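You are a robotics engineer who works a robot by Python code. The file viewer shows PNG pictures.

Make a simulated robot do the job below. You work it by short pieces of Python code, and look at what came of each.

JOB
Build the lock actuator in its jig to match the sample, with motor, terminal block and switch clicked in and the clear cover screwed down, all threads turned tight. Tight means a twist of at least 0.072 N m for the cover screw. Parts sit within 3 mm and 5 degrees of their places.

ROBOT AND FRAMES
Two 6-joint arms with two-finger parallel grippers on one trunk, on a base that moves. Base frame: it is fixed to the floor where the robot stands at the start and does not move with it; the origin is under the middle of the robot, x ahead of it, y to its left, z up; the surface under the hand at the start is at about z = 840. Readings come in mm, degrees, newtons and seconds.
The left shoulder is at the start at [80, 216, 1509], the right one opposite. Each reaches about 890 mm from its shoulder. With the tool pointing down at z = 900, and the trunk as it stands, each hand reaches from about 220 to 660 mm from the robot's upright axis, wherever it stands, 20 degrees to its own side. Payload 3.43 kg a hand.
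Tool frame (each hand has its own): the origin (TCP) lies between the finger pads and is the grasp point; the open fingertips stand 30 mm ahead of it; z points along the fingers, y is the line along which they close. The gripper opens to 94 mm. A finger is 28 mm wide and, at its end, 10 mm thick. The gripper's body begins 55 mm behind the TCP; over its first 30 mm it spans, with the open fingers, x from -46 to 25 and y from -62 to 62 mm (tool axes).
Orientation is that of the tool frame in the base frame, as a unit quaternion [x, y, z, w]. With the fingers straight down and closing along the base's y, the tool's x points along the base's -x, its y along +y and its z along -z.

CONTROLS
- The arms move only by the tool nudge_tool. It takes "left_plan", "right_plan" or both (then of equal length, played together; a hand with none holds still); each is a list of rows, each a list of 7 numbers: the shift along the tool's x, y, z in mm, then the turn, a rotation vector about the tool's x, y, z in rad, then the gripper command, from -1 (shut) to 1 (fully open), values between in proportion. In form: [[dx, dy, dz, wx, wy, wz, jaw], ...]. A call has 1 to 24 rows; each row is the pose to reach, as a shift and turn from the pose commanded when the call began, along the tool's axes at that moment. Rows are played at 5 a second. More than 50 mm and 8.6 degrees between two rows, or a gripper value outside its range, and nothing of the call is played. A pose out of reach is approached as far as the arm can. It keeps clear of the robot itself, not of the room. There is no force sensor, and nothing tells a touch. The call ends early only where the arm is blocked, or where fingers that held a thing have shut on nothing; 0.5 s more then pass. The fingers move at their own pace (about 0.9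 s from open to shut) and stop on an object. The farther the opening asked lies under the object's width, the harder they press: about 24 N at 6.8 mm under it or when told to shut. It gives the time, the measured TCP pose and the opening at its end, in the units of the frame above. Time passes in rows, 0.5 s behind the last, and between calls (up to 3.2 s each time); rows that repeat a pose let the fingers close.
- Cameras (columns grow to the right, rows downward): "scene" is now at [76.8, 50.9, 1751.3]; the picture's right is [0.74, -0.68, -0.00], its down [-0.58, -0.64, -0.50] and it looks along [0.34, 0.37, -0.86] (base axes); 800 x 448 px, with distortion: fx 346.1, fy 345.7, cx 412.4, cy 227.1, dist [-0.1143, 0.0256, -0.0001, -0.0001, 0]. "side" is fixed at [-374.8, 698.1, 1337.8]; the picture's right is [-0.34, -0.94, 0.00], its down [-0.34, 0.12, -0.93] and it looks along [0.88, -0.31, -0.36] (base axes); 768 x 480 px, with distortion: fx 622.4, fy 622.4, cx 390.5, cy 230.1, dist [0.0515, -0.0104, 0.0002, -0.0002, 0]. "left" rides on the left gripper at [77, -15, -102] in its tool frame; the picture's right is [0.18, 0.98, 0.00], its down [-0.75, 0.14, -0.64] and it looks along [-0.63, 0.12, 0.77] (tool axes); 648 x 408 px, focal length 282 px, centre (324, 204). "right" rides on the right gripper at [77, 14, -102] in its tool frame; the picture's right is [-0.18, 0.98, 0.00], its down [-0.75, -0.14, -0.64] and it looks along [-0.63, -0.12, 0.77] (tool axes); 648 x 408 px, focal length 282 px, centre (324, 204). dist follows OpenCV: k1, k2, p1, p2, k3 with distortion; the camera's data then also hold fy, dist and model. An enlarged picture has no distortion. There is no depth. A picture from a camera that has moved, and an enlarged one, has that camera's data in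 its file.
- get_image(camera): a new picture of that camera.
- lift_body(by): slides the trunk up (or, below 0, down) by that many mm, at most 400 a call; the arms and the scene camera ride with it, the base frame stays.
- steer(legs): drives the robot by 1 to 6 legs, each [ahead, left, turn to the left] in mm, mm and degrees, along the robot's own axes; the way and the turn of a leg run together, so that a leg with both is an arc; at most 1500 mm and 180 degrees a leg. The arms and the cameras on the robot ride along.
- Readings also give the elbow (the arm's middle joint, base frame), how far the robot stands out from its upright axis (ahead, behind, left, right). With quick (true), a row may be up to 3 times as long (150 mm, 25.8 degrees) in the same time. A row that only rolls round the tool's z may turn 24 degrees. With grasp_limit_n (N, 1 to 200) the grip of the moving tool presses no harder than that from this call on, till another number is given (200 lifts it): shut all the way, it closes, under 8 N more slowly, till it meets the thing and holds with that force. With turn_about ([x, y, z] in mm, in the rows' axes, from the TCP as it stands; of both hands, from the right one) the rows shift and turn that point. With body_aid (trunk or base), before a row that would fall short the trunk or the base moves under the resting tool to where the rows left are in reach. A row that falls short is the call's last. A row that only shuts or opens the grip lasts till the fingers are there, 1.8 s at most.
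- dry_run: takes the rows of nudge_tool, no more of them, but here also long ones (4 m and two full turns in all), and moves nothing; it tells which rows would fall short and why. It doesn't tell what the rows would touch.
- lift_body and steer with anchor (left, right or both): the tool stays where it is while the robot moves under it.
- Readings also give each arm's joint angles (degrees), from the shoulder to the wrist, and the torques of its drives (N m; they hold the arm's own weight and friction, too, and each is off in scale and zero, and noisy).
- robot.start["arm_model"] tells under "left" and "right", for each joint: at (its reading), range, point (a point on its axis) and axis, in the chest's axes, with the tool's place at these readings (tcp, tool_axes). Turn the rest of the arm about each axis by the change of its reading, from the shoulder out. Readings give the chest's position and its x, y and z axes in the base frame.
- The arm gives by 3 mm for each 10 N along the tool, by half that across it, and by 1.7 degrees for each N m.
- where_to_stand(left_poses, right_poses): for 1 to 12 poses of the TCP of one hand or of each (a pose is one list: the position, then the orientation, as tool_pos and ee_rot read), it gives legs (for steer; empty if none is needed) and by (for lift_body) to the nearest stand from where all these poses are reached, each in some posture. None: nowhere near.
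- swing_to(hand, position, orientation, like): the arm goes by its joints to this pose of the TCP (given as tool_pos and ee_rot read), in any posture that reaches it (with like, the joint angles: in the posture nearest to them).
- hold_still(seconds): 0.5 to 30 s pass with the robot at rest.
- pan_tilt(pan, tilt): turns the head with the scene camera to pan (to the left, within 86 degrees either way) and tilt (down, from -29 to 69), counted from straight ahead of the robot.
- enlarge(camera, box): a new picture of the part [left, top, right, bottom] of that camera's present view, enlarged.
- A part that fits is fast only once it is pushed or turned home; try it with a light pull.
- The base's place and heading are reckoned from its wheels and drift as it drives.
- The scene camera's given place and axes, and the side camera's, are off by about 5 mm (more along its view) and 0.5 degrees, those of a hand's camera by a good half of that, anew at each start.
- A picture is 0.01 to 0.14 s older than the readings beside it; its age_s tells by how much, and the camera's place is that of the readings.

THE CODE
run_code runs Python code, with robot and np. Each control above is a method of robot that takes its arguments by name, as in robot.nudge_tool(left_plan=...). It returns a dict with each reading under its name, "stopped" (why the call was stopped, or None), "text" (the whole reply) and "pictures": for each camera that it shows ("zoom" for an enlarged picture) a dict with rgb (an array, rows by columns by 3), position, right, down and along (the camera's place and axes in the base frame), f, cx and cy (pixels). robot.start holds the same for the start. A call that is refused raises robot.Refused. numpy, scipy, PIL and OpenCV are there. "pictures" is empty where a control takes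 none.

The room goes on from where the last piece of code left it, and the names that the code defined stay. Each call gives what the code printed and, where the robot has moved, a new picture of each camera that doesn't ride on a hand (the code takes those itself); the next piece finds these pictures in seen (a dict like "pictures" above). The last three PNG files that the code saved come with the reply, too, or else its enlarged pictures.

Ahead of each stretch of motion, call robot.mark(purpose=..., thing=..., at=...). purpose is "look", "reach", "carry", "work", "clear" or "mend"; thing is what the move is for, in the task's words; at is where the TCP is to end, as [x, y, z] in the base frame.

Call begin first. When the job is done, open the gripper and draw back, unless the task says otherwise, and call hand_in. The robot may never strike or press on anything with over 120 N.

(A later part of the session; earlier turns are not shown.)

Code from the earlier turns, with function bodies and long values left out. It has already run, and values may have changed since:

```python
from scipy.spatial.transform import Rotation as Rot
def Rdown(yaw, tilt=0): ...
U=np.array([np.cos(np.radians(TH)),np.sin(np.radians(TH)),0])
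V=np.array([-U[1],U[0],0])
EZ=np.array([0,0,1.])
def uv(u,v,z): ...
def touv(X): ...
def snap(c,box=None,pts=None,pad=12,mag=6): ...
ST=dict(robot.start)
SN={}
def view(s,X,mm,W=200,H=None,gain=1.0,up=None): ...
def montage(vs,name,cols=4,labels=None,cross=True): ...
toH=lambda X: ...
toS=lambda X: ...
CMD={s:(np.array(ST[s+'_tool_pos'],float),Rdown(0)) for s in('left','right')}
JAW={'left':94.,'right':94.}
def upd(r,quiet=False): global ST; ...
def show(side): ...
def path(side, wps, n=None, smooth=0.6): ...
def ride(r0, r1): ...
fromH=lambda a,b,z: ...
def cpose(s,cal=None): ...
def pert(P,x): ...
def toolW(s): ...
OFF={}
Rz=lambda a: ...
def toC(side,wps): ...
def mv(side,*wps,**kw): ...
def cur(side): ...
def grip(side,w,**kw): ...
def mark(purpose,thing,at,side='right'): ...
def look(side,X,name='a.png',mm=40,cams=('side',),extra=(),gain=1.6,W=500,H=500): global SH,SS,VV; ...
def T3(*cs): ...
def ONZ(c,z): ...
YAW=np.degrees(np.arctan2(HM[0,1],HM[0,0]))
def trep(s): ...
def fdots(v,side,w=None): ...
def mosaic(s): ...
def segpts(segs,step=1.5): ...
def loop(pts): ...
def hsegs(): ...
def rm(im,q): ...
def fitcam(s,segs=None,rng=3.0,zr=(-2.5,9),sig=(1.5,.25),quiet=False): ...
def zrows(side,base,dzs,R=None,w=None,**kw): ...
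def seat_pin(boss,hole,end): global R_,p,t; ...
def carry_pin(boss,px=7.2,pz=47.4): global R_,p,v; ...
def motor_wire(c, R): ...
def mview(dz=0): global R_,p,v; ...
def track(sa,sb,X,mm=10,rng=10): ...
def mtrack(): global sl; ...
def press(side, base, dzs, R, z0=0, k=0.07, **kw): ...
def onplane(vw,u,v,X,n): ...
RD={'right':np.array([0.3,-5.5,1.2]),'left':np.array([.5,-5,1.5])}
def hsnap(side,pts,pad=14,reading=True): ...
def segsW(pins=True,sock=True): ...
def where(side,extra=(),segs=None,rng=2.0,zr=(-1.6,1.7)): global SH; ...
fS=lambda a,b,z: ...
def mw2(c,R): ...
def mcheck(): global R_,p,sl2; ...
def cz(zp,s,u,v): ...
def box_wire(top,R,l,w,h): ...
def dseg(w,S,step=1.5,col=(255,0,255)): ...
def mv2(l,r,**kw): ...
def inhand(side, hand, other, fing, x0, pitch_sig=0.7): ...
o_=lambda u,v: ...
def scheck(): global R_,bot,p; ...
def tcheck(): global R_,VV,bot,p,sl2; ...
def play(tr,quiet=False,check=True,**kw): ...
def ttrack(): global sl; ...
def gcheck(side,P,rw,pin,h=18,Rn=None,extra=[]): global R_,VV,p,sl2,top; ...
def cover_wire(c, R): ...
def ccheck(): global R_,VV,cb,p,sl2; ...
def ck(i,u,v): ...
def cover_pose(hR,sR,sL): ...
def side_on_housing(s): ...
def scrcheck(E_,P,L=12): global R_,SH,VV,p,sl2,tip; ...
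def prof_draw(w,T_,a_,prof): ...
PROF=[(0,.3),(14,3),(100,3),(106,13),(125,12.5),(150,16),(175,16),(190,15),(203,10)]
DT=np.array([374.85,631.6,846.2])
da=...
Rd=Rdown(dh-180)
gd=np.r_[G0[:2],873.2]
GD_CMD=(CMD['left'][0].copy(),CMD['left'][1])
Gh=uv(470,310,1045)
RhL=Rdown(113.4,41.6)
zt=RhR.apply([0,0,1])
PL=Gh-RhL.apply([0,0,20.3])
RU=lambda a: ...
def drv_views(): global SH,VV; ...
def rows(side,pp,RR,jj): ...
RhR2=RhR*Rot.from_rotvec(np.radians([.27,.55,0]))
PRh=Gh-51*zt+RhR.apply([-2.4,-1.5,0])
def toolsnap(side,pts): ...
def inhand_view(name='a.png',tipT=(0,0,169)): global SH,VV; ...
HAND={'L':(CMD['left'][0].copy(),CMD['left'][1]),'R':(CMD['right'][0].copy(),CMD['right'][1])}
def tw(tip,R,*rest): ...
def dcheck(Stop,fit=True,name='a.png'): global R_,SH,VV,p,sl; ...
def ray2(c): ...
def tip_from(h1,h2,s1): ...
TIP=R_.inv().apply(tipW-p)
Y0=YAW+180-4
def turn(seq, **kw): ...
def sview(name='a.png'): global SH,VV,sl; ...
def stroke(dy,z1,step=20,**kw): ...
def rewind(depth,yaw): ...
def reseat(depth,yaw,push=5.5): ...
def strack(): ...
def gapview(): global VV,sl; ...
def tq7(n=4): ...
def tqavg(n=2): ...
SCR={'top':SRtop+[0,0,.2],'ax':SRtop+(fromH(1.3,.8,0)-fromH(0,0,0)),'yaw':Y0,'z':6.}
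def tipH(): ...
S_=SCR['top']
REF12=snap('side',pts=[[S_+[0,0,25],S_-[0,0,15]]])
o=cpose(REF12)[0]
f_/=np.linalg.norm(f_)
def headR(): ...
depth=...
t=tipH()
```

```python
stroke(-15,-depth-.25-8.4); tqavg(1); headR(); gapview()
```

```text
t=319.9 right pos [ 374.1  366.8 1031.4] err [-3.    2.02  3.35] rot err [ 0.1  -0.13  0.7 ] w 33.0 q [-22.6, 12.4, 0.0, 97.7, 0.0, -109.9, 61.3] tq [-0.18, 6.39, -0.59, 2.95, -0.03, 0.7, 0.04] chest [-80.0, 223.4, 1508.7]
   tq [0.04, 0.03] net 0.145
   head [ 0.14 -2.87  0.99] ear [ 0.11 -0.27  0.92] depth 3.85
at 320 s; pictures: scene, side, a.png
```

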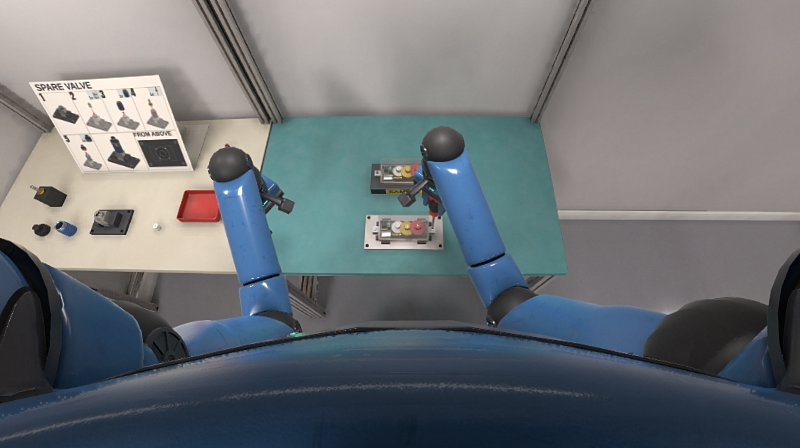

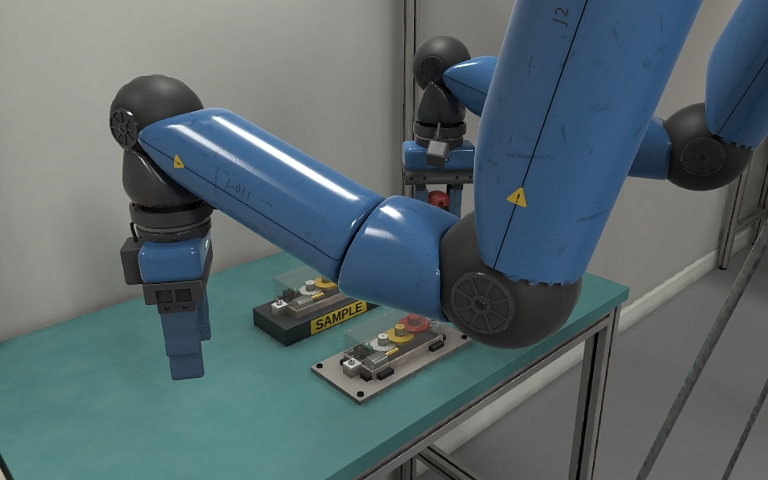

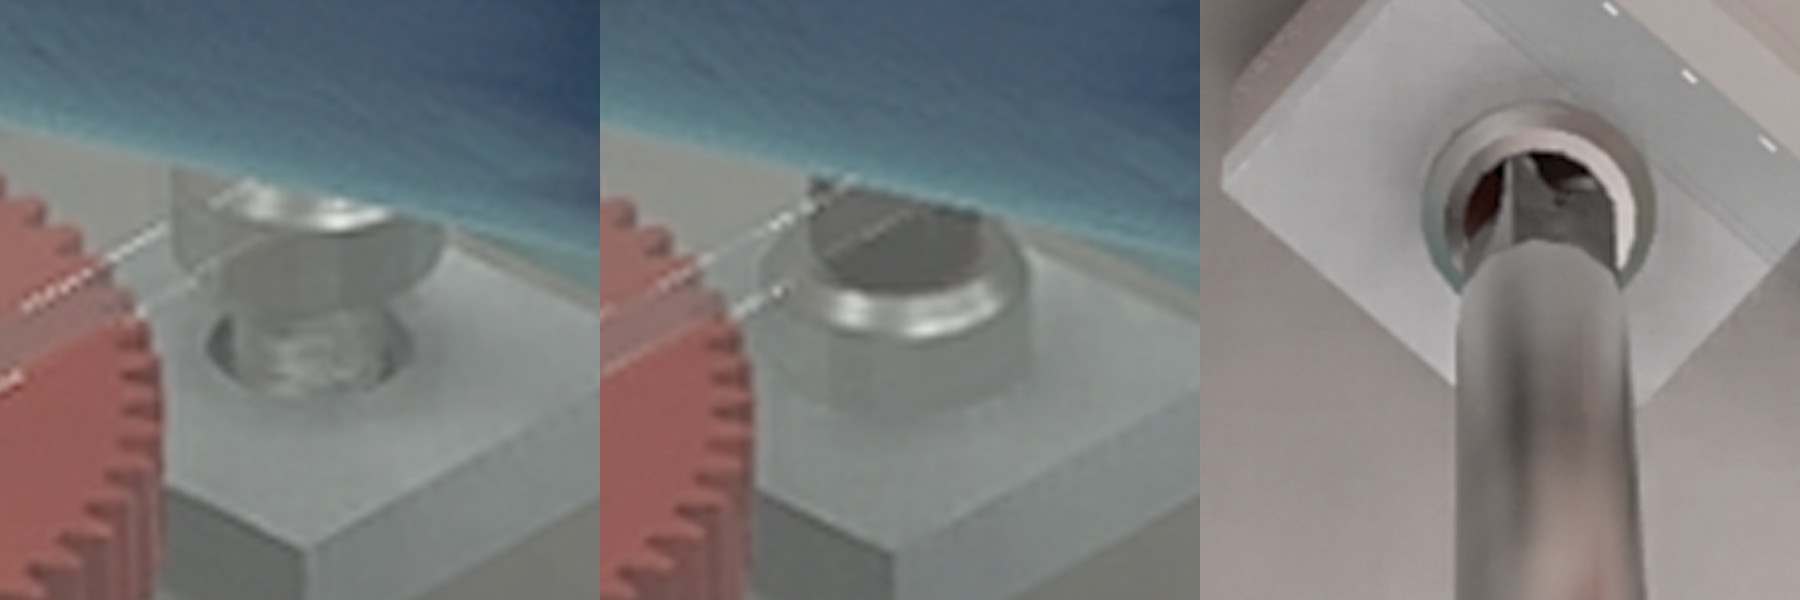

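```python
stroke(-10,-depth-.25-8.8); tqavg(1); headR(); gapview()
print(HAND)
print(touv(PL),touv(PRh),zt,[U@zt,V@zt], touv(Gh))
for R in (RhL,RhR2): print(np.round(np.array([U,V,EZ])@R.as_matrix(),3))
print(OFF, RD)
```

```text
t=320.9 right pos [ 374.   366.8 1031.4] err [-2.98  2.03  3.75] rot err [ 0.06 -0.25  0.81] w 33.0 q [-22.5, 12.4, 0.0, 97.8, 0.0, -110.0, 71.1] tq [0.32, 5.84, -0.6, 3.37, -0.16, 0.51, 0.18] chest [-80.1, 223.6, 1508.6]
   tq [0.18, 0.05] net 0.225
   head [ 0.18 -2.89  0.98] ear [ 0.11 -0.28  0.93] depth 3.86
{'L': (array([ 301.7 ,  489.64, 1058.88]), Rotation.from_matrix(array([[ 0.3 , -0.92,  0.27],
                            [-0.68, -0.4 , -0.61],
                            [ 0.66, -0.  , -0.75]]))), 'R': (array([ 322.98,  446.73, 1081.56]), Rotation.from_matrix(array([[ 0.29, -0.92, -0.28],
                            [-0.65, -0.4 ,  0.64],
                            [-0.7 , -0.  , -0.71]])))}
[ 470.07  323.48 1060.18] [ 471.32  275.63 1082.76] [-0.28  0.65 -0.71] [np.float64(0.0037023855312441167), np.float64(0.7070970883417482)] [ 470.  310. 1045.]
[[-0.   -1.   -0.  ]
 [-0.75  0.01 -0.66]
 [ 0.66 -0.   -0.75]]
[[-0.   -1.    0.01]
 [-0.71  0.01  0.7 ]
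 [-0.7  -0.   -0.71]]
{'left': [array([-1.3, -4.5,  1.3]), Rotation.from_matrix(array([[ 1.  ,  0.01,  0.  ],
                            [-0.01,  1.  , -0.  ],
                            [-0.  ,  0.  ,  1.  ]]))], 'right': [array([ 1.58, -0.03, -0.47]), Rotation.from_matrix(array([[ 1.  ,  0.01,  0.  ],
                            [-0.01,  1.  , -0.  ],
                            [-0.  ,  0.  ,  1.  ]]))]} {'right': array([ 0.3, -5.5,  1.2]), 'left': array([ 0.5, -5. ,  1.5])}
at 321 s; pictures: scene, side, a.png
```

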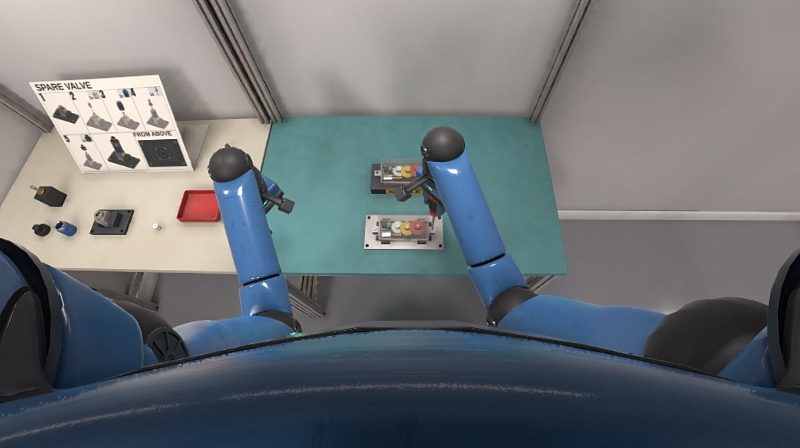

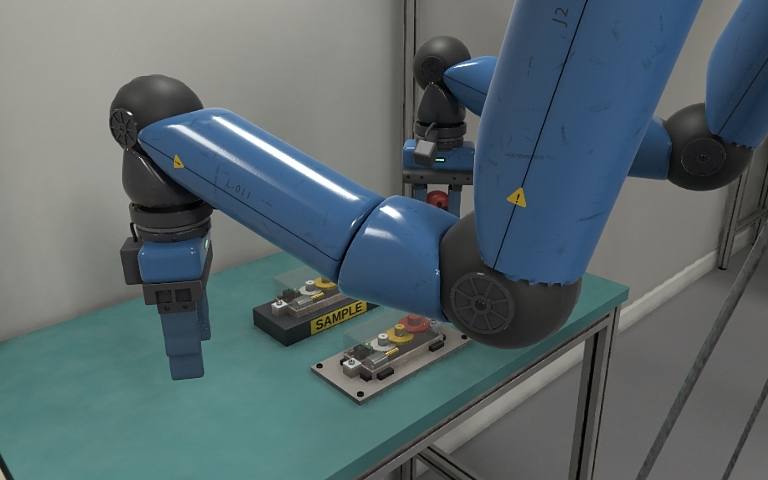

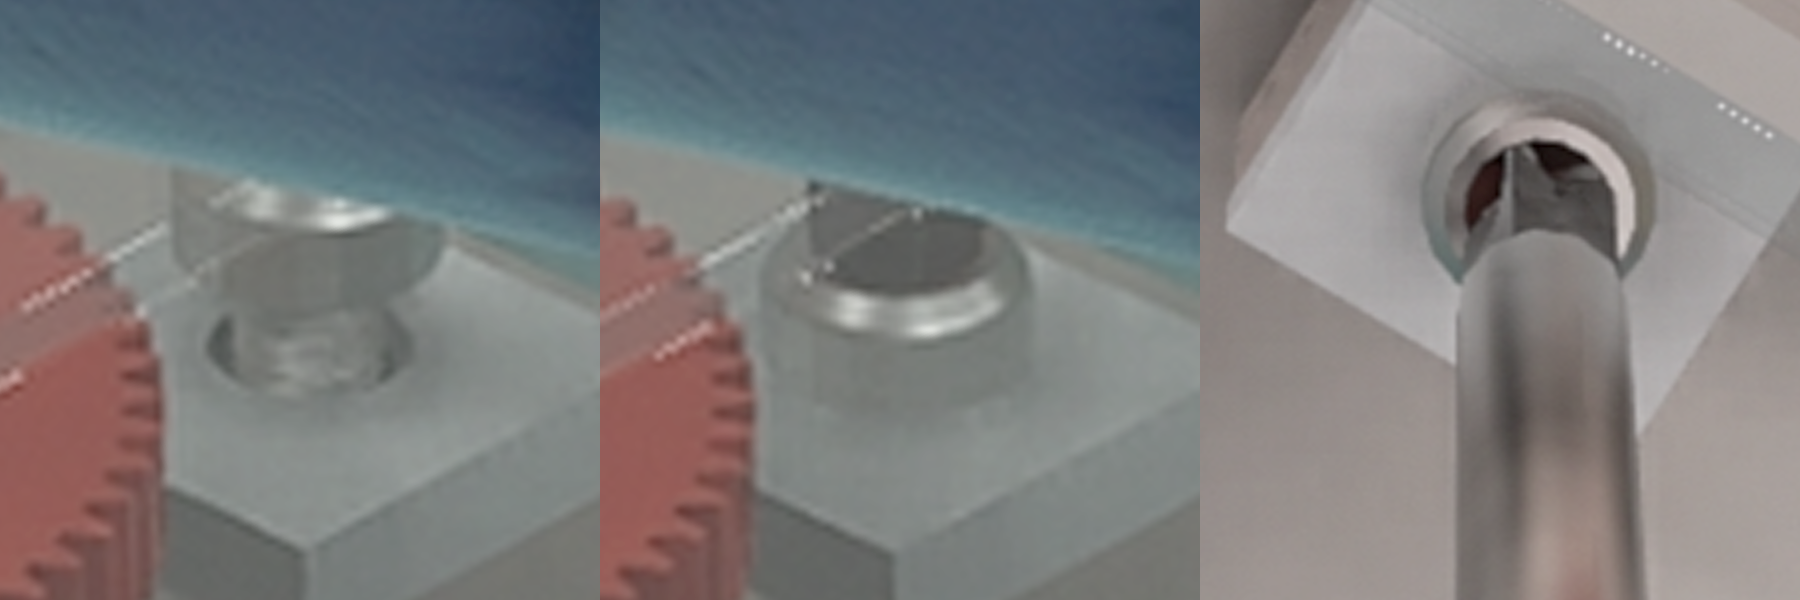

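```python
y0=SCR['yaw']; ax=SCR['ax']
print(np.round(np.array([U,V,EZ])@(RU(45)*Rdown(YAW+90)).as_matrix(),3), y0)
def toW(side,pr): return (pr[0]+OFF[side][0],OFF[side][1]*pr[1])
OFF['left'][0]=np.array([2.4,.4,-.3])
HR=toW('right',HAND['R']); HL=toW('left',HAND['L'])
print(touv(HR[0]),touv(HL[0]),touv(HR[0]+HR[1].apply(TIP)))
out=[tw(ax+[0,0,-6.8],Rdown(y0+3),0,4),tw(ax+[0,0,-1.5],Rdown(y0+5),0,4),tw(ax+[0,0,6],Rdown(y0+12),0,8)]
rw=out+[tw(fromH(8,-84,30),RU(6)*Rdown(y0+28),0,15),tw(fromH(15,-78,52),RU(18)*Rdown(y0+55),0,25),tw(fromH(8,0,75),RU(32)*Rdown(y0+95),0,30),(HR[0],HR[1],0,25)]
P,R_,J=path('right',toC('right',rw))
tips=np.array([toH(p_+OFF['right'][0]+(OFF['right'][1]*r_).apply(TIP)) for p_,r_ in zip(P,R_)]); print(len(P)); print(np.c_[tips,[touv(p_) for p_ in P]].round(0))
lw=[(uv(470,470,1038),RU(-15)*Rdown(100),56,30),(HL[0]+55*V+[0,0,8],HL[1],56,25)]
n=len(P); tr={'left':path('left',toC('left',lw),n,.6),'right':path('right',toC('right',rw),n,.6)}
ii=np.unique(np.linspace(0,n-1,min(n,24)).round().astype(int))
print(robot.dry_run(**{s+'_plan':rows(s,t[0][ii],t[1][ii],t[2][ii]) for s,t in tr.items()})['text'])
print(JAW, tr['right'][2][:5], tr['left'][2][:5])
```

```text
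[[-0.   -1.    0.  ]
 [-0.71  0.01  0.71]
 [-0.71 -0.   -0.71]] -25.596047637965057
[ 476.74  278.57 1081.09] [ 475.43  326.48 1058.58] [477.5  395.59 961.31]
22
[[   1.  -78.    0.  492.  182. 1029.]
 [   1.  -78.    4.  492.  182. 1033.]
 [   1.  -78.    8.  492.  182. 1037.]
 [   2.  -80.   14.  492.  181. 1042.]
 [   4.  -81.   20.  494.  176. 1048.]
 [   6.  -82.   26.  496.  167. 1054.]
 [   9.  -83.   31.  499.  157. 1059.]
 [  12.  -82.   37.  501.  149. 1063.]
 [  14.  -80.   43.  503.  141. 1067.]
 [  14.  -75.   49.  505.  137. 1070.]
 [  15.  -67.   54.  505.  138. 1073.]
 [  16.  -53.   58.  504.  144. 1074.]
 [  15.  -38.   63.  503.  152. 1075.]
 [  13.  -23.   67.  501.  160. 1076.]
 [  10.   -7.   72.  500.  169. 1077.]
 [   7.   12.   77.  497.  182. 1078.]
 [   5.   34.   81.  493.  199. 1079.]
 [   1.   58.   85.  489.  218. 1080.]
 [  -3.   82.   90.  485.  237. 1080.]
 [  -8.  106.   95.  481.  256. 1081.]
 [ -14.  127.   99.  477.  273. 1081.]
 [ -16.  135.  101.  475.  279. 1082.]]
every row is in reach
{'left': 56.0, 'right': 0.0} [0. 0. 0. 0. 0.] [56. 56. 56. 56. 56.]
at 321 s; pictures: scene, side
```

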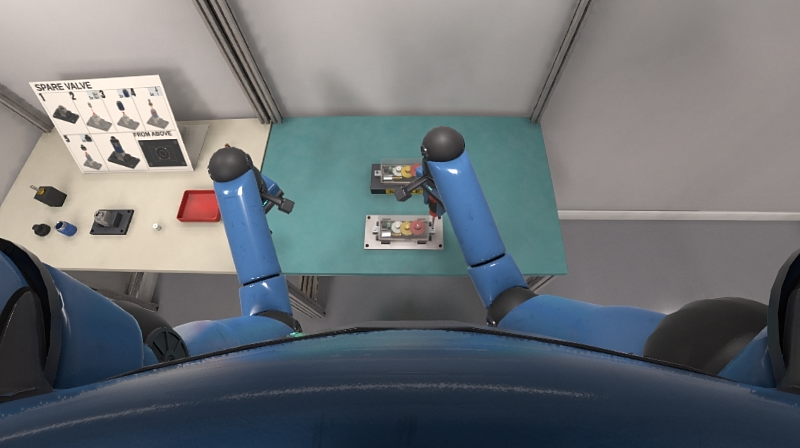

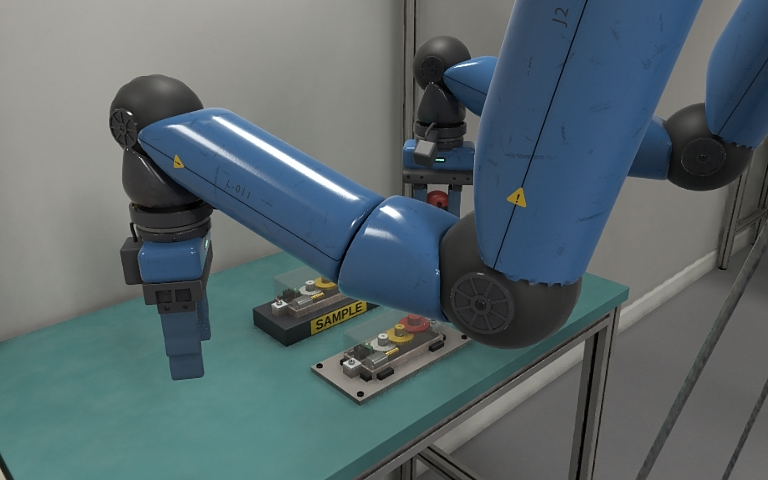

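```python
mark('carry','screwdriver',HR[0])
mv2(lw,rw)
print(PROF)
tipW=HR[0]+HR[1].apply(TIP); dW=-HR[1].apply(TIP)/np.linalg.norm(TIP); col=tipW+118*dW
sL=hsnap('left',[[tipW,tipW+180*dW,col+25*U,col-25*U]],reading=False)
sl=snap('side',pts=[[tipW,tipW+200*dW,col+60*V]])
VV=[view(sL,col,150,700,700,1.3),view(sl,col,200,700,700,1.3,up=EZ)]
for w in VV: prof_draw(w,tipW,dW,PROF)
montage(VV,'a.png',2,cross=False)
```

```text
t=326.1 left pos [ 278.7  543.5 1066.9] err [-0.9   3.5   0.02] rot err [ 0.2  -0.38  0.03] w 55.9 q [10.0, 5.2, 0.0, 104.0, 44.4, -110.7, 95.1] tq [0.93, 11.44, 0.82, 6.96, 0.77, 0.0, -0.12] chest [-76.9, 223.5, 1507.6]
t=326.1 right pos [ 320.3  450.2 1078.3] err [-2.68  3.47 -3.26] rot err [ 0.08 -0.01  0.11] w 33.0 q [-17.2, 7.0, 0.0, 102.8, 41.9, -92.3, -64.0] tq [0.14, 9.91, -0.75, 7.42, 0.98, 0.7, -0.05] chest [-76.9, 223.5, 1507.6]
[(0, 0.3), (14, 3), (100, 3), (106, 13), (125, 12.5), (150, 16), (175, 16), (190, 15), (203, 10)]
at 326 s; pictures: scene, side, a.png
```

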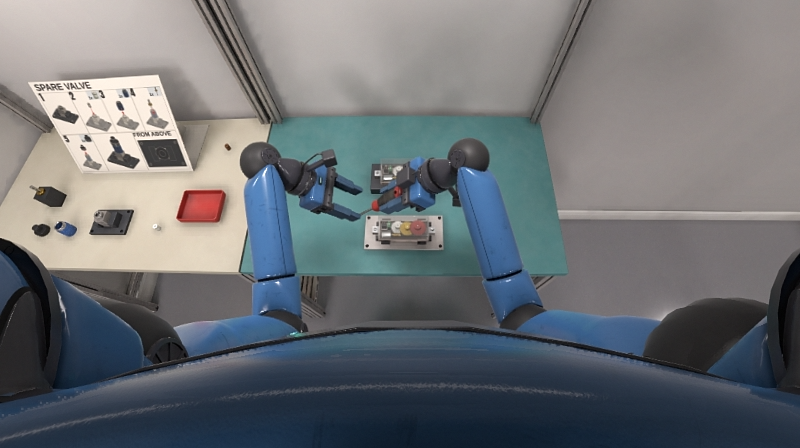

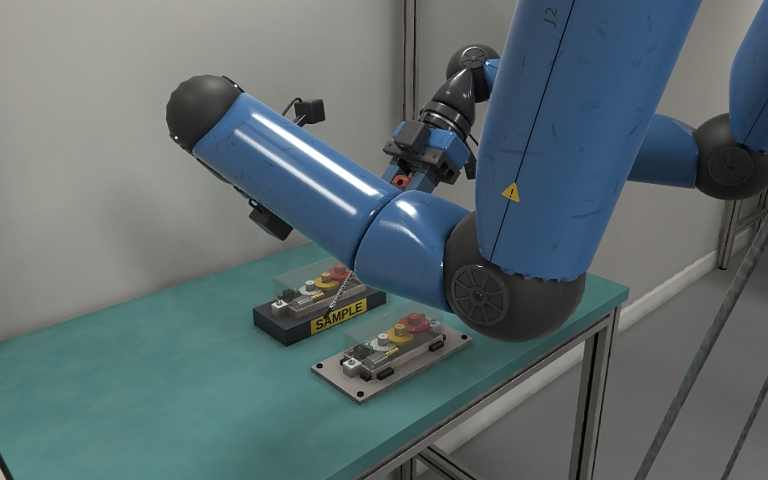

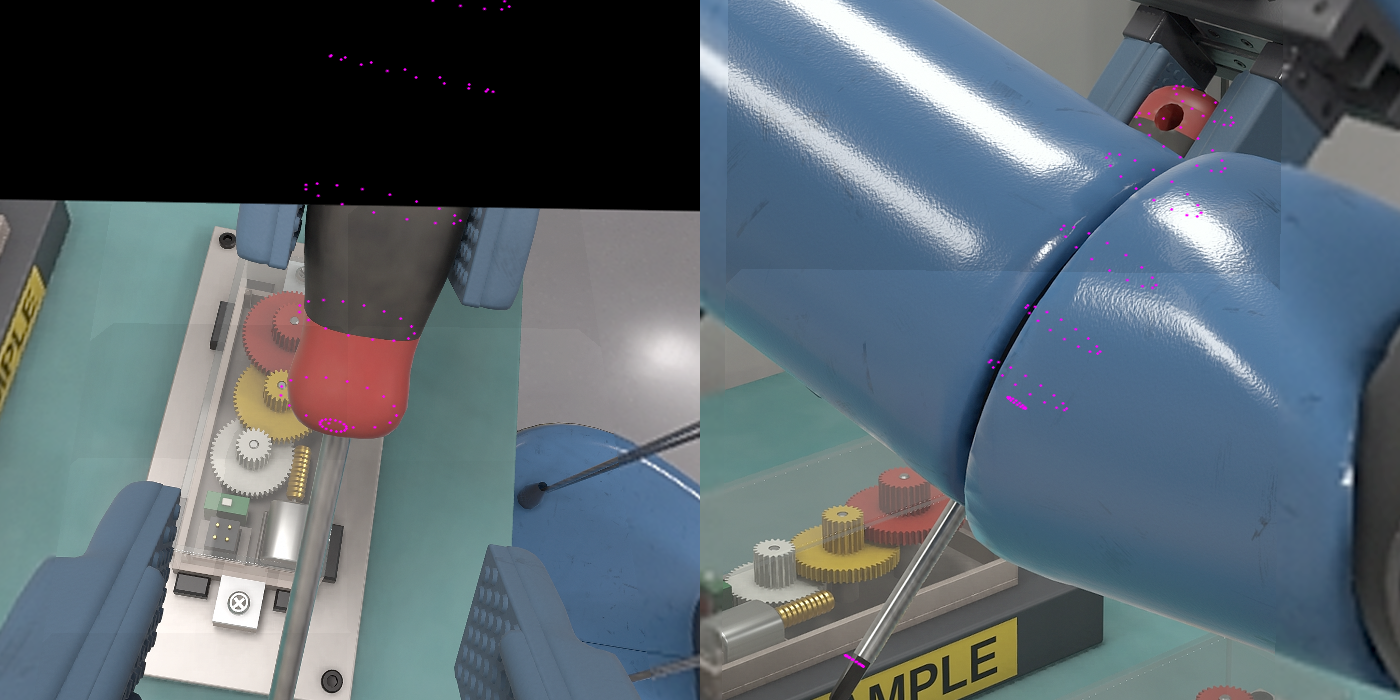

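```python
PLb=HL[0]-1.2*U
mark('reach','screwdriver',PLb,side='left')
mv('left',(PLb+18*V+[0,0,6],HL[1],50,18),(PLb,HL[1],44,9))
sL=hsnap('left',[[tipW,tipW+180*dW,col+35*U,col-35*U]],reading=False); sR=hsnap('right',[[tipW,tipW+180*dW,col+35*U,col-35*U]],reading=False)
sc=snap('scene',pts=[[tipW,tipW+200*dW,col+60*V]])
VV=[view(sL,col,110,600,600,1.3),view(sR,col,110,600,600,1.3),view(sc,col,140,600,600,1.3)]
montage(VV,'a.png',3,cross=False)
```

```text
t=327.5 left pos [ 298.7  492.  1058.9] err [-1.91  2.84  0.02] rot err [-0.12 -0.48 -0.05] w 44.9 q [2.0, 3.8, 0.0, 104.1, 43.6, -104.5, 100.0] tq [0.93, 10.56, 0.5, 7.05, 0.86, 0.1, -0.05] chest [-76.9, 223.3, 1507.6]
at 328 s; pictures: scene, side, a.png
```

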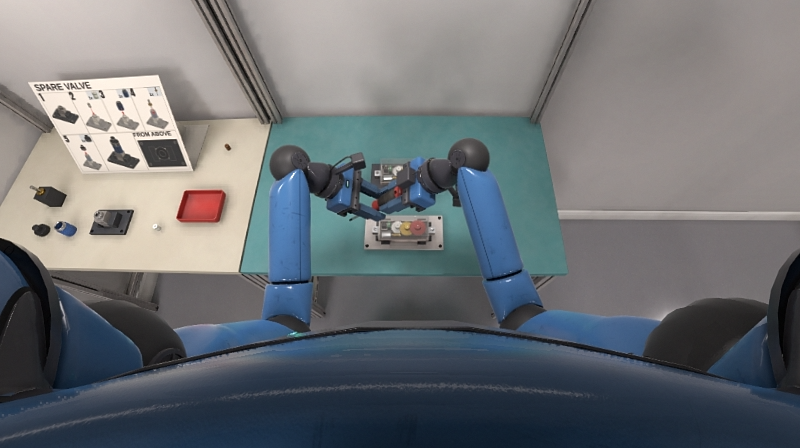

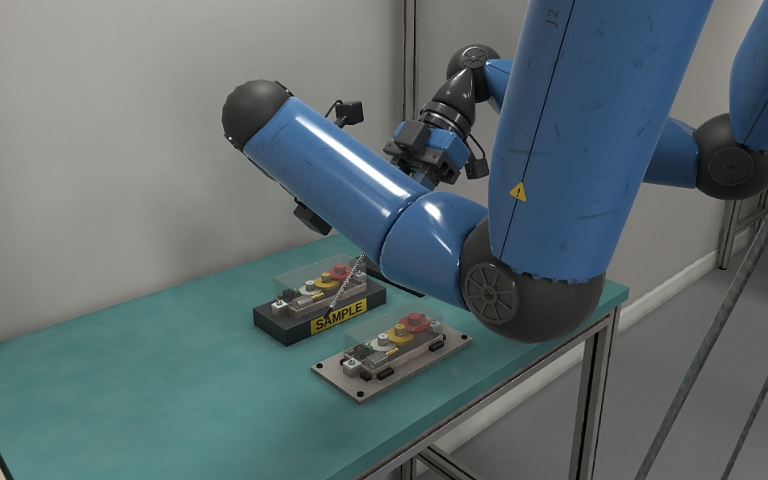

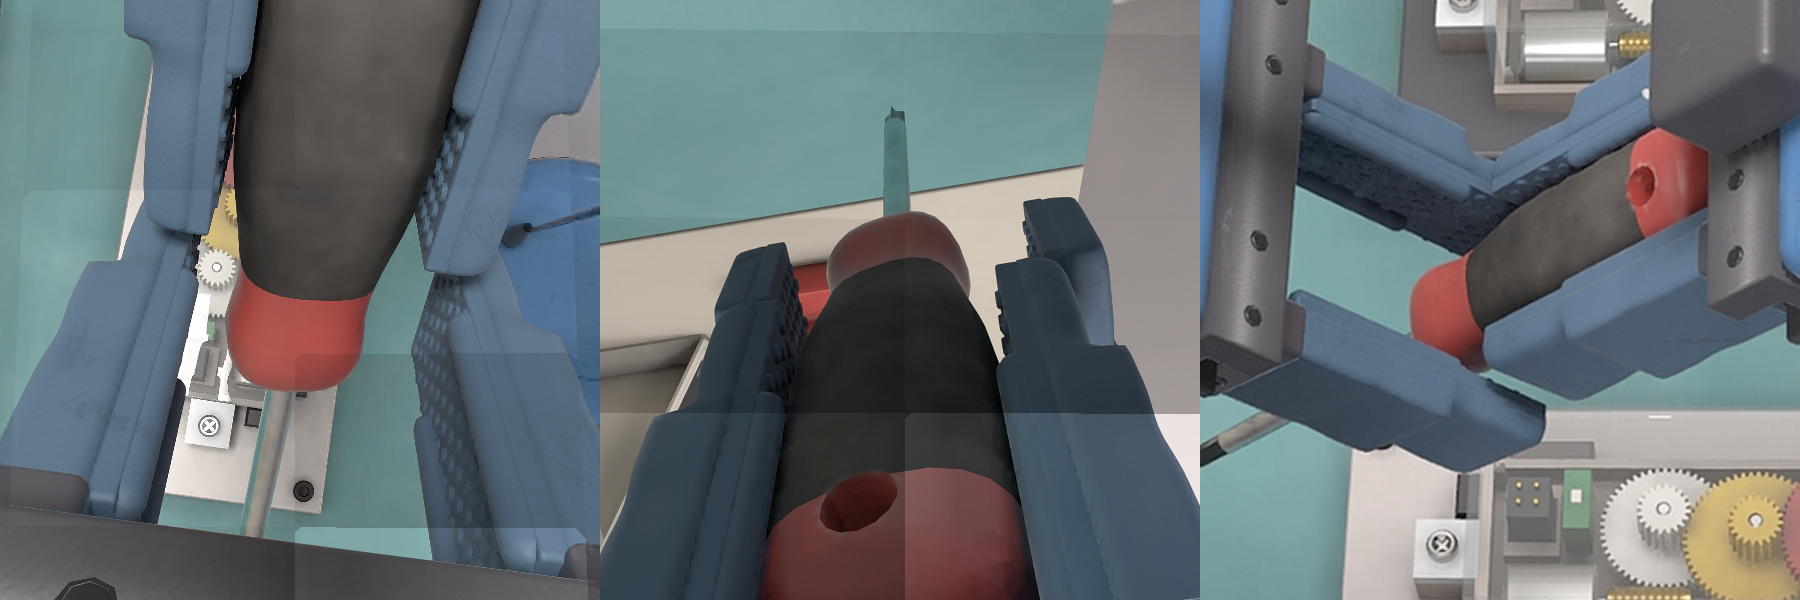

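```python
grip('left',0); show('left')
assert 24<ST['left_width']<29.5
mark('clear','screwdriver',HR[0]-75*zt)
mv('right',(HR[0]-.5*zt,HR[1],50,1),(HR[0]-1*zt,HR[1],50,.25))
print(ST['right_width'],ST['left_width'])
sL=hsnap('left',[[tipW,tipW+180*dW,col+35*U,col-35*U]],reading=False); sR=hsnap('right',[[tipW,tipW+180*dW,col+35*U,col-35*U]],reading=False)
sc=snap('scene',pts=[[tipW,tipW+200*dW,col+60*V]])
VV=[view(sL,col,110,600,600,1.3),view(sR,col,110,600,600,1.3),view(sc,col,140,600,600,1.3)]
montage(VV,'a.png',3,cross=False)
```

```text
t=328.7 left pos [ 300.7  494.  1058.9] err [0.09 4.84 0.02] rot err [-0.17 -0.73  0.47] w 26.9 q [2.0, 3.7, 0.0, 104.2, 43.6, -104.1, 100.3] tq [0.92, 9.23, 0.55, 6.83, 0.87, -0.5, -0.09] chest [-77.0, 223.4, 1507.6]
t=328.7 left pos [ 300.7  494.  1058.9] err [0.09 4.84 0.02] rot err [-0.17 -0.73  0.47] w 26.9 q [2.0, 3.7, 0.0, 104.2, 43.6, -104.1, 100.3] tq [0.92, 9.23, 0.55, 6.83, 0.87, -0.5, -0.09] chest [-77.0, 223.4, 1507.6]
t=329.9 right pos [ 321.8  449.  1080.5] err [-1.46  2.92 -1.77] rot err [0.05 0.13 0.17] w 50.0 q [-17.0, 7.2, 0.0, 102.8, 42.0, -92.7, -64.0] tq [0.06, 9.61, -0.89, 7.1, 0.94, 0.58, -0.09] chest [-77.0, 223.4, 1507.6]
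50.0 26.9
at 330 s; pictures: scene, side, a.png
```

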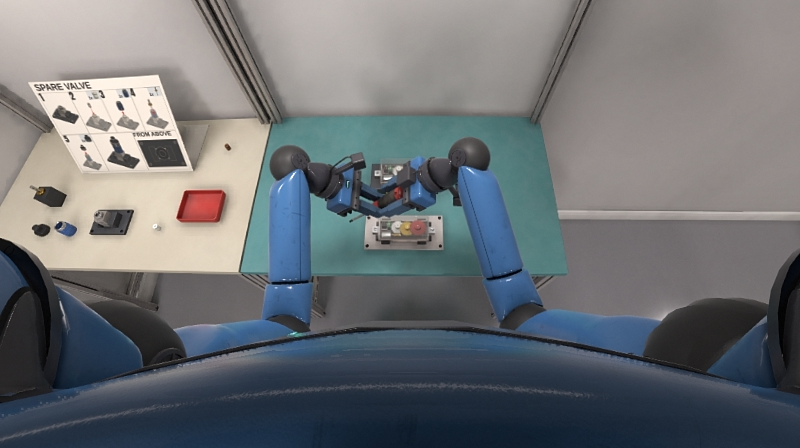

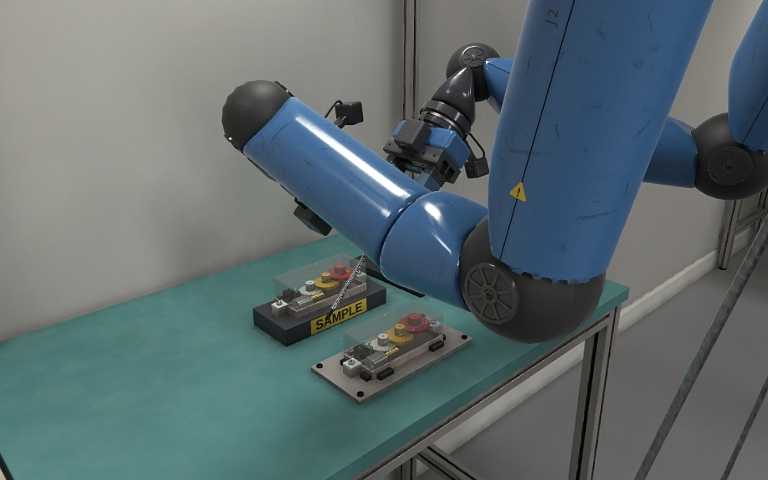

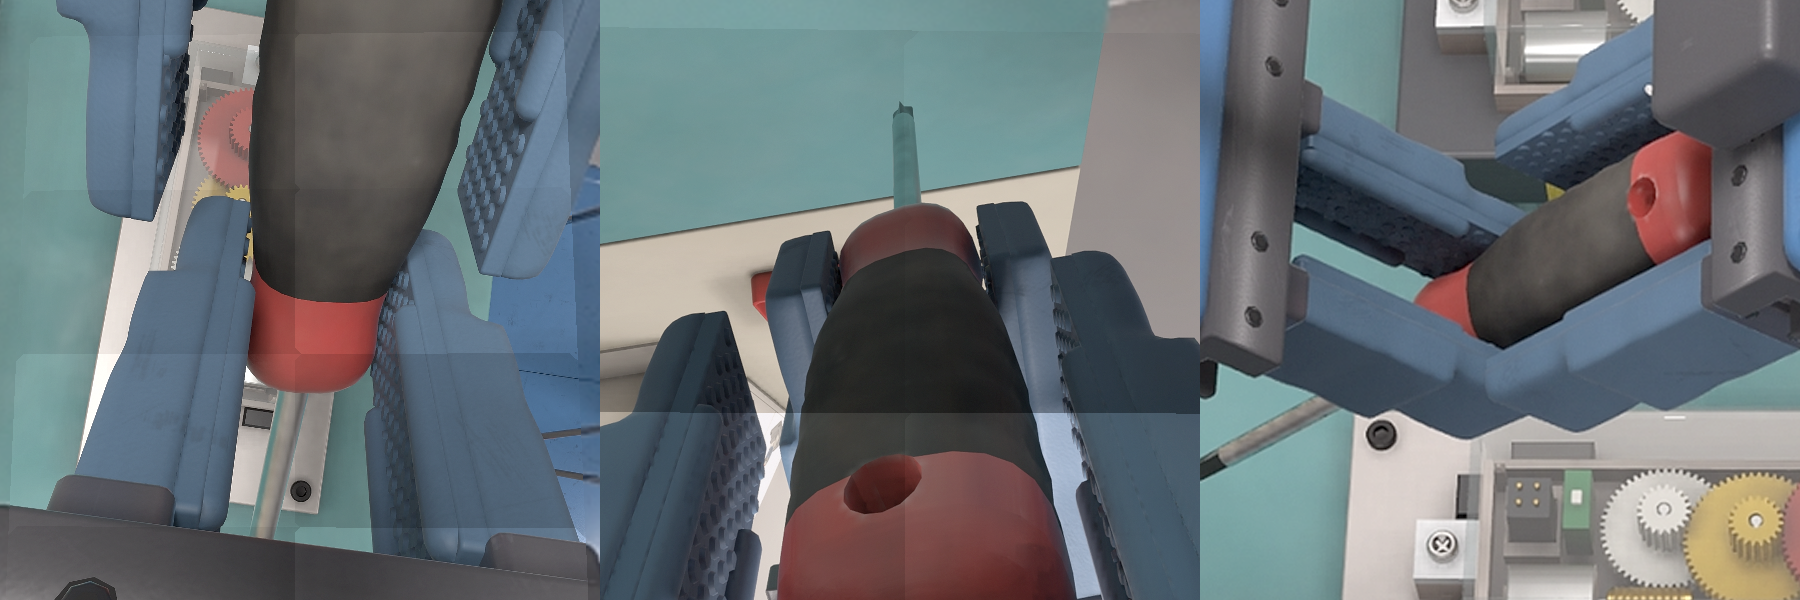

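```python
print(touv(gd), GD_CMD, touv(DT), da)
def chain(stages):
    c0=dict(CMD); j0=dict(JAW); acc={'left':[],'right':[]}
    try:
        for l,r in stages:
            l,r=toC('left',l),toC('right',r); n=max(len(path('left',l)[0]),len(path('right',r)[0]))
            for s,w in (('left',l),('right',r)):
                t=path(s,w,n,.6); acc[s].append(t); CMD[s]=(t[0][-1].copy(),t[1][len(t[0])-1]); JAW[s]=float(t[2][-1])
    finally:
        CMD.update(c0); JAW.update(j0)
    return {s:(np.vstack([t[0] for t in a]),Rot.concatenate([t[1] for t in a]),np.concatenate([t[2] for t in a])) for s,a in acc.items()}
g_=touv(gd)
st1=([(PLb+22*zt,HL[1],0,20)],[(HR[0]-62*zt,HR[1],56,18)])
st2=([(uv(472,410,1040),RU(-24)*Rdown(50),0,30),(uv(500,490,1022),RU(-8)*Rdown(-12),0,30),(uv(g_[0]-15,g_[1]-3,1000),Rd,0,30)],
     [(uv(482,160,1110),RU(33)*Rdown(YAW+80),70,30),(uv(500,40,1050),RU(8)*Rdown(YAW+40),94,30)])
tr=chain([st1,st2]); n=len(tr['left'][0]); print(n)
ii=np.unique(np.linspace(0,n-1,min(n,24)).round().astype(int))
print(robot.dry_run(**{s+'_plan':rows(s,t[0][ii],t[1][ii],t[2][ii]) for s,t in tr.items()})['text'])
print(np.c_[[touv(p_) for p_ in tr['left'][0]],[touv(p_+r_.apply([-118,0,27])) for p_,r_ in zip(*tr['left'][:2])],[touv(p_+r_.apply([85,0,15])) for p_,r_ in zip(*tr['left'][:2])],[touv(p_+r_.apply([0,0,30])) for p_,r_ in zip(*tr['right'][:2])]].round(0))
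t=path('left',toC('left',[(gd,Rd,0,2000)]),2,0); print(robot.dry_run(left_plan=rows('left',np.vstack([tr['left'][0][ii[::2]],t[0][-1:]]),Rot.concatenate([tr['left'][1][ii[::2]],t[1][-1:]]),np.zeros(len(ii[::2])+1)))['text'])
```

```text
[612.38 544.45 873.2 ] (array([342.89, 748.67, 872.2 ]), Rotation.from_matrix(array([[-0.28,  0.96,  0.  ],
                            [ 0.96,  0.28,  0.  ],
                            [ 0.  ,  0.  , -1.  ]]))) [597.11 427.66 846.2 ] [-0.28  0.96  0.06]
30
every row is in reach
[[ 472.  330. 1056.  472.  401.  957.  472.  257. 1101.  475.  295. 1065.]
 [ 472.  333. 1053.  472.  404.  954.  472.  260. 1098.  475.  284. 1076.]
 [ 472.  336. 1050.  472.  407.  951.  472.  263. 1095.  475.  272. 1089.]
 [ 472.  340. 1046.  472.  410.  948.  472.  266. 1092.  475.  260. 1100.]
 [ 472.  343. 1043.  472.  413.  945.  472.  269. 1089.  475.  256. 1104.]
 [ 472.  345. 1043.  477.  417.  946.  468.  271. 1088.  475.  255. 1104.]
 [ 472.  353. 1043.  491.  426.  948.  457.  279. 1084.  476.  250. 1102.]
 [ 471.  362. 1042.  506.  435.  952.  445.  288. 1080.  476.  242. 1101.]
 [ 471.  370. 1042.  521.  441.  958.  434.  299. 1075.  477.  231. 1098.]
 [ 471.  379. 1042.  535.  446.  964.  423.  312. 1069.  478.  219. 1095.]
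 [ 470.  387. 1041.  547.  449.  971.  414.  325. 1062.  479.  207. 1092.]
 [ 470.  395. 1041.  559.  450.  979.  405.  340. 1055.  480.  196. 1089.]
 [ 470.  404. 1040.  569.  449.  987.  398.  356. 1048.  480.  185. 1085.]
 [ 471.  413. 1039.  578.  448.  994.  394.  374. 1040.  482.  174. 1082.]
 [ 474.  423. 1038.  586.  444.  998.  392.  395. 1034.  483.  164. 1078.]
 [ 478.  433. 1035.  593.  441. 1000.  393.  416. 1028.  484.  154. 1074.]
 [ 481.  443. 1033.  598.  436. 1002.  396.  438. 1022.  486.  145. 1069.]
 [ 485.  454. 1031.  601.  432. 1004.  400.  460. 1017.  487.  136. 1065.]
 [ 488.  464. 1028.  601.  428. 1005.  406.  482. 1012.  488.  127. 1060.]
 [ 492.  474. 1026.  600.  424. 1006.  413.  504. 1007.  490.  118. 1056.]
 [ 496.  484. 1024.  598.  420. 1005.  423.  524. 1003.  491.  109. 1051.]
 [ 504.  493. 1021.  596.  416. 1004.  438.  543.  999.  492.  100. 1047.]
 [ 515.  500. 1018.  596.  412. 1000.  457.  560.  997.  493.   91. 1043.]
 [ 528.  507. 1015.  596.  408.  997.  479.  574.  995.  494.   82. 1038.]
 [ 541.  513. 1013.  594.  407.  993.  502.  588.  992.  496.   73. 1034.]
 [ 554.  520. 1010.  592.  407.  989.  525.  599.  990.  497.   64. 1030.]
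 [ 566.  527. 1007.  588.  410.  984.  550.  610.  989.  497.   55. 1026.]
 [ 579.  534. 1004.  585.  415.  979.  575.  618.  987.  498.   50. 1023.]
 [ 591.  540. 1001.  582.  422.  975.  597.  624.  986.  498.   46. 1021.]
 [ 595.  542. 1000.  580.  425.  973.  606.  626.  985.  499.   45. 1021.]]
every row is in reach
at 330 s; pictures: scene, side
```

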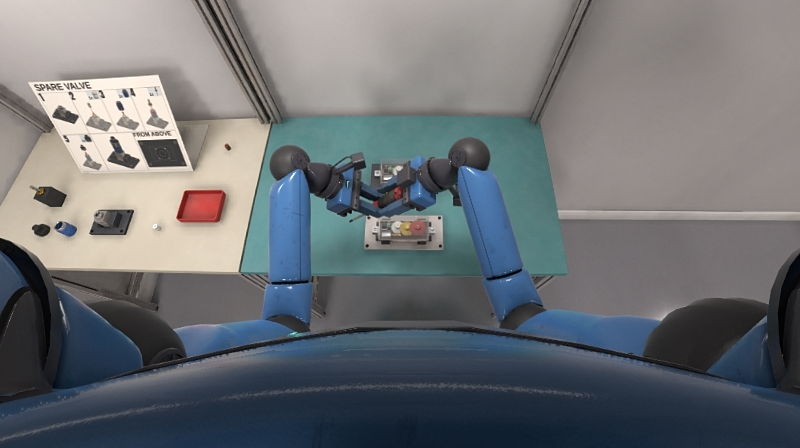

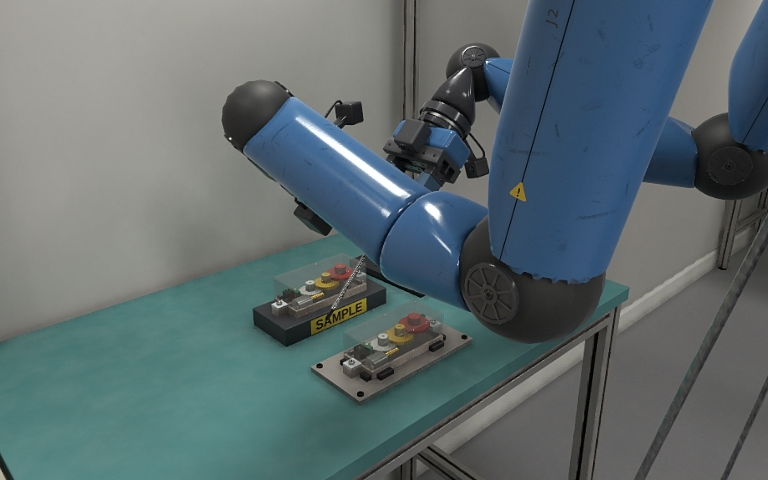

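```python
mark('carry','screwdriver back to its place',gd,side='left')
play(tr)
r0=dict(ST); upd(robot.lift_body(by=-80)); ride(r0,ST); show('left'); show('right')
p_,R_l=cur('left')
tipN=p_+R_l.apply(Rd.inv().apply(DT-gd)); dN=R_l.apply(Rd.inv().apply(da))
sl=snap('side',pts=[[tipN,tipN+205*dN,DT,DT+205*da]]); sc=snap('scene',pts=[[tipN,tipN+205*dN,DT,DT+205*da]])
VV=[view(sl,DT+100*da+[0,0,25],260,1000,520,1.3,up=EZ),view(SN['side_drv'],DT+100*da+[0,0,25],260,1000,520,1.3,up=EZ)]
prof_draw(VV[0],tipN,dN,PROF); prof_draw(VV[1],DT,da,PROF)
montage(VV,'a.png',1,cross=False)
```

```text
t=336.8 left pos [325.7 741.1 999.3] err [-1.26  5.6  -1.  ] rot err [ 0.05 -0.32  0.12] w 26.9 q [10.3, 25.0, 0.0, 73.3, 0.1, -97.9, -107.7] tq [1.23, 16.65, 0.64, 8.09, 0.03, -0.05, -0.01] chest [-76.7, 223.6, 1507.6]
t=336.8 right pos [ 437.5  239.9 1048.7] err [-2.68  2.27 -1.77] rot err [0.33 0.32 0.09] w 94.0 q [1.4, 9.0, 0.0, 104.8, 9.2, -113.8, -37.3] tq [-0.39, 9.94, -0.48, 7.28, 0.15, 0.01, -0.14] chest [-76.7, 223.6, 1507.6]
t=338.4 left pos [326.1 738.9 919.8] err [-0.56  3.6  -1.1 ] rot err [ 0.05 -0.32  0.28] w 26.9 q [10.3, 25.0, 0.0, 73.5, 0.1, -98.1, -107.6] tq [0.95, 16.6, 0.54, 7.14, -0.02, -0.03, -0.01] chest [-77.0, 223.4, 1428.2]
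t=338.4 right pos [438.9 241.3 968.5] err [-0.98  3.87 -2.57] rot err [0.39 0.22 0.08] w 94.0 q [1.4, 9.0, 0.0, 105.1, 9.3, -114.0, -37.3] tq [-0.08, 9.54, -1.02, 6.4, 0.06, 0.22, -0.13] chest [-77.0, 223.4, 1428.2]
at 338 s; pictures: scene, side, a.png
```

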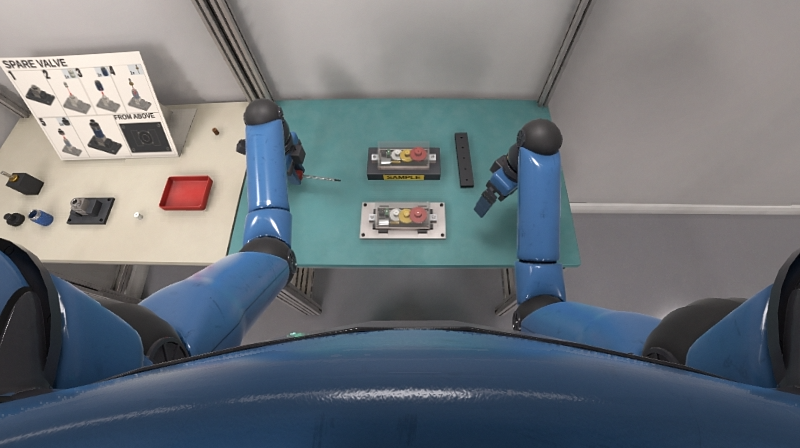

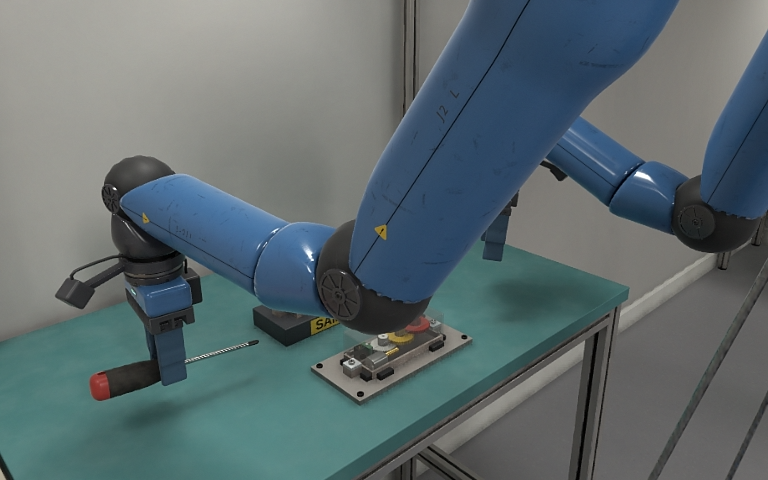

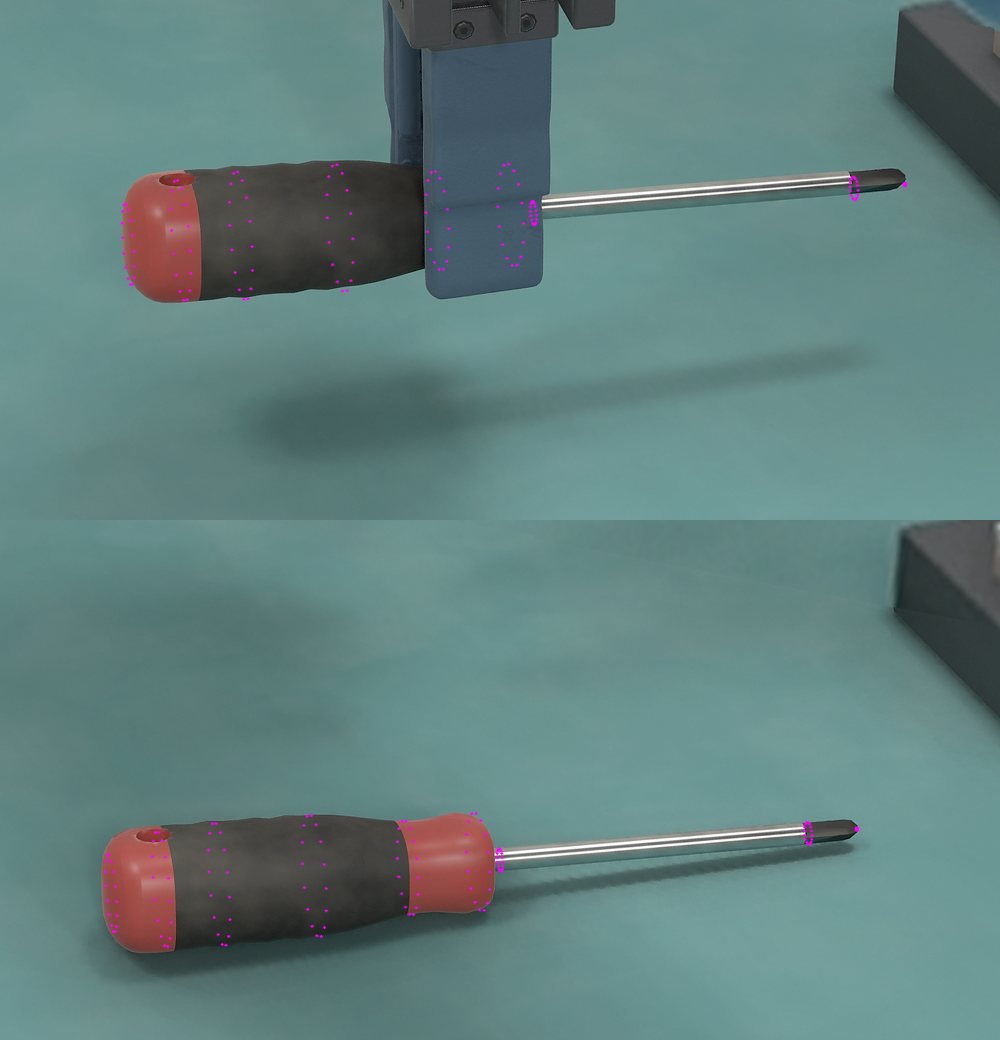

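```python
mv('left',(gd+[0,0,10],Rd,0,14),(gd+[0,0,.3],Rd,0,3.5))
sl=snap('side',pts=[[DT+[0,0,25],DT,DT+215*da-[0,0,20]]])
VV=[view(sl,DT+100*da+[0,0,5],240,1000,360,1.3,up=EZ),view(SN['side_drv'],DT+100*da+[0,0,5],240,1000,360,1.3,up=EZ)]
montage(VV,'a.png',1,cross=False)
print('butt',track(SN['side_drv'],sl,DT+188*da,30,8),'tip',track(SN['side_drv'],sl,DT+10*da,22,8))
```

```text
t=340.3 left pos [338.7 747.9 873.3] err [-0.79  3.63 -0.5 ] rot err [ 0.05 -0.32  0.28] w 26.9 q [10.2, 28.6, 0.0, 59.2, 0.1, -87.4, -107.5] tq [1.53, 16.77, 0.42, 7.56, -0.01, -0.08, -0.13] chest [-77.1, 223.4, 1428.2]
butt [2.23 1.32 0.94] tip [0.63 2.49 0.92]
at 340 s; pictures: scene, side, a.png
```

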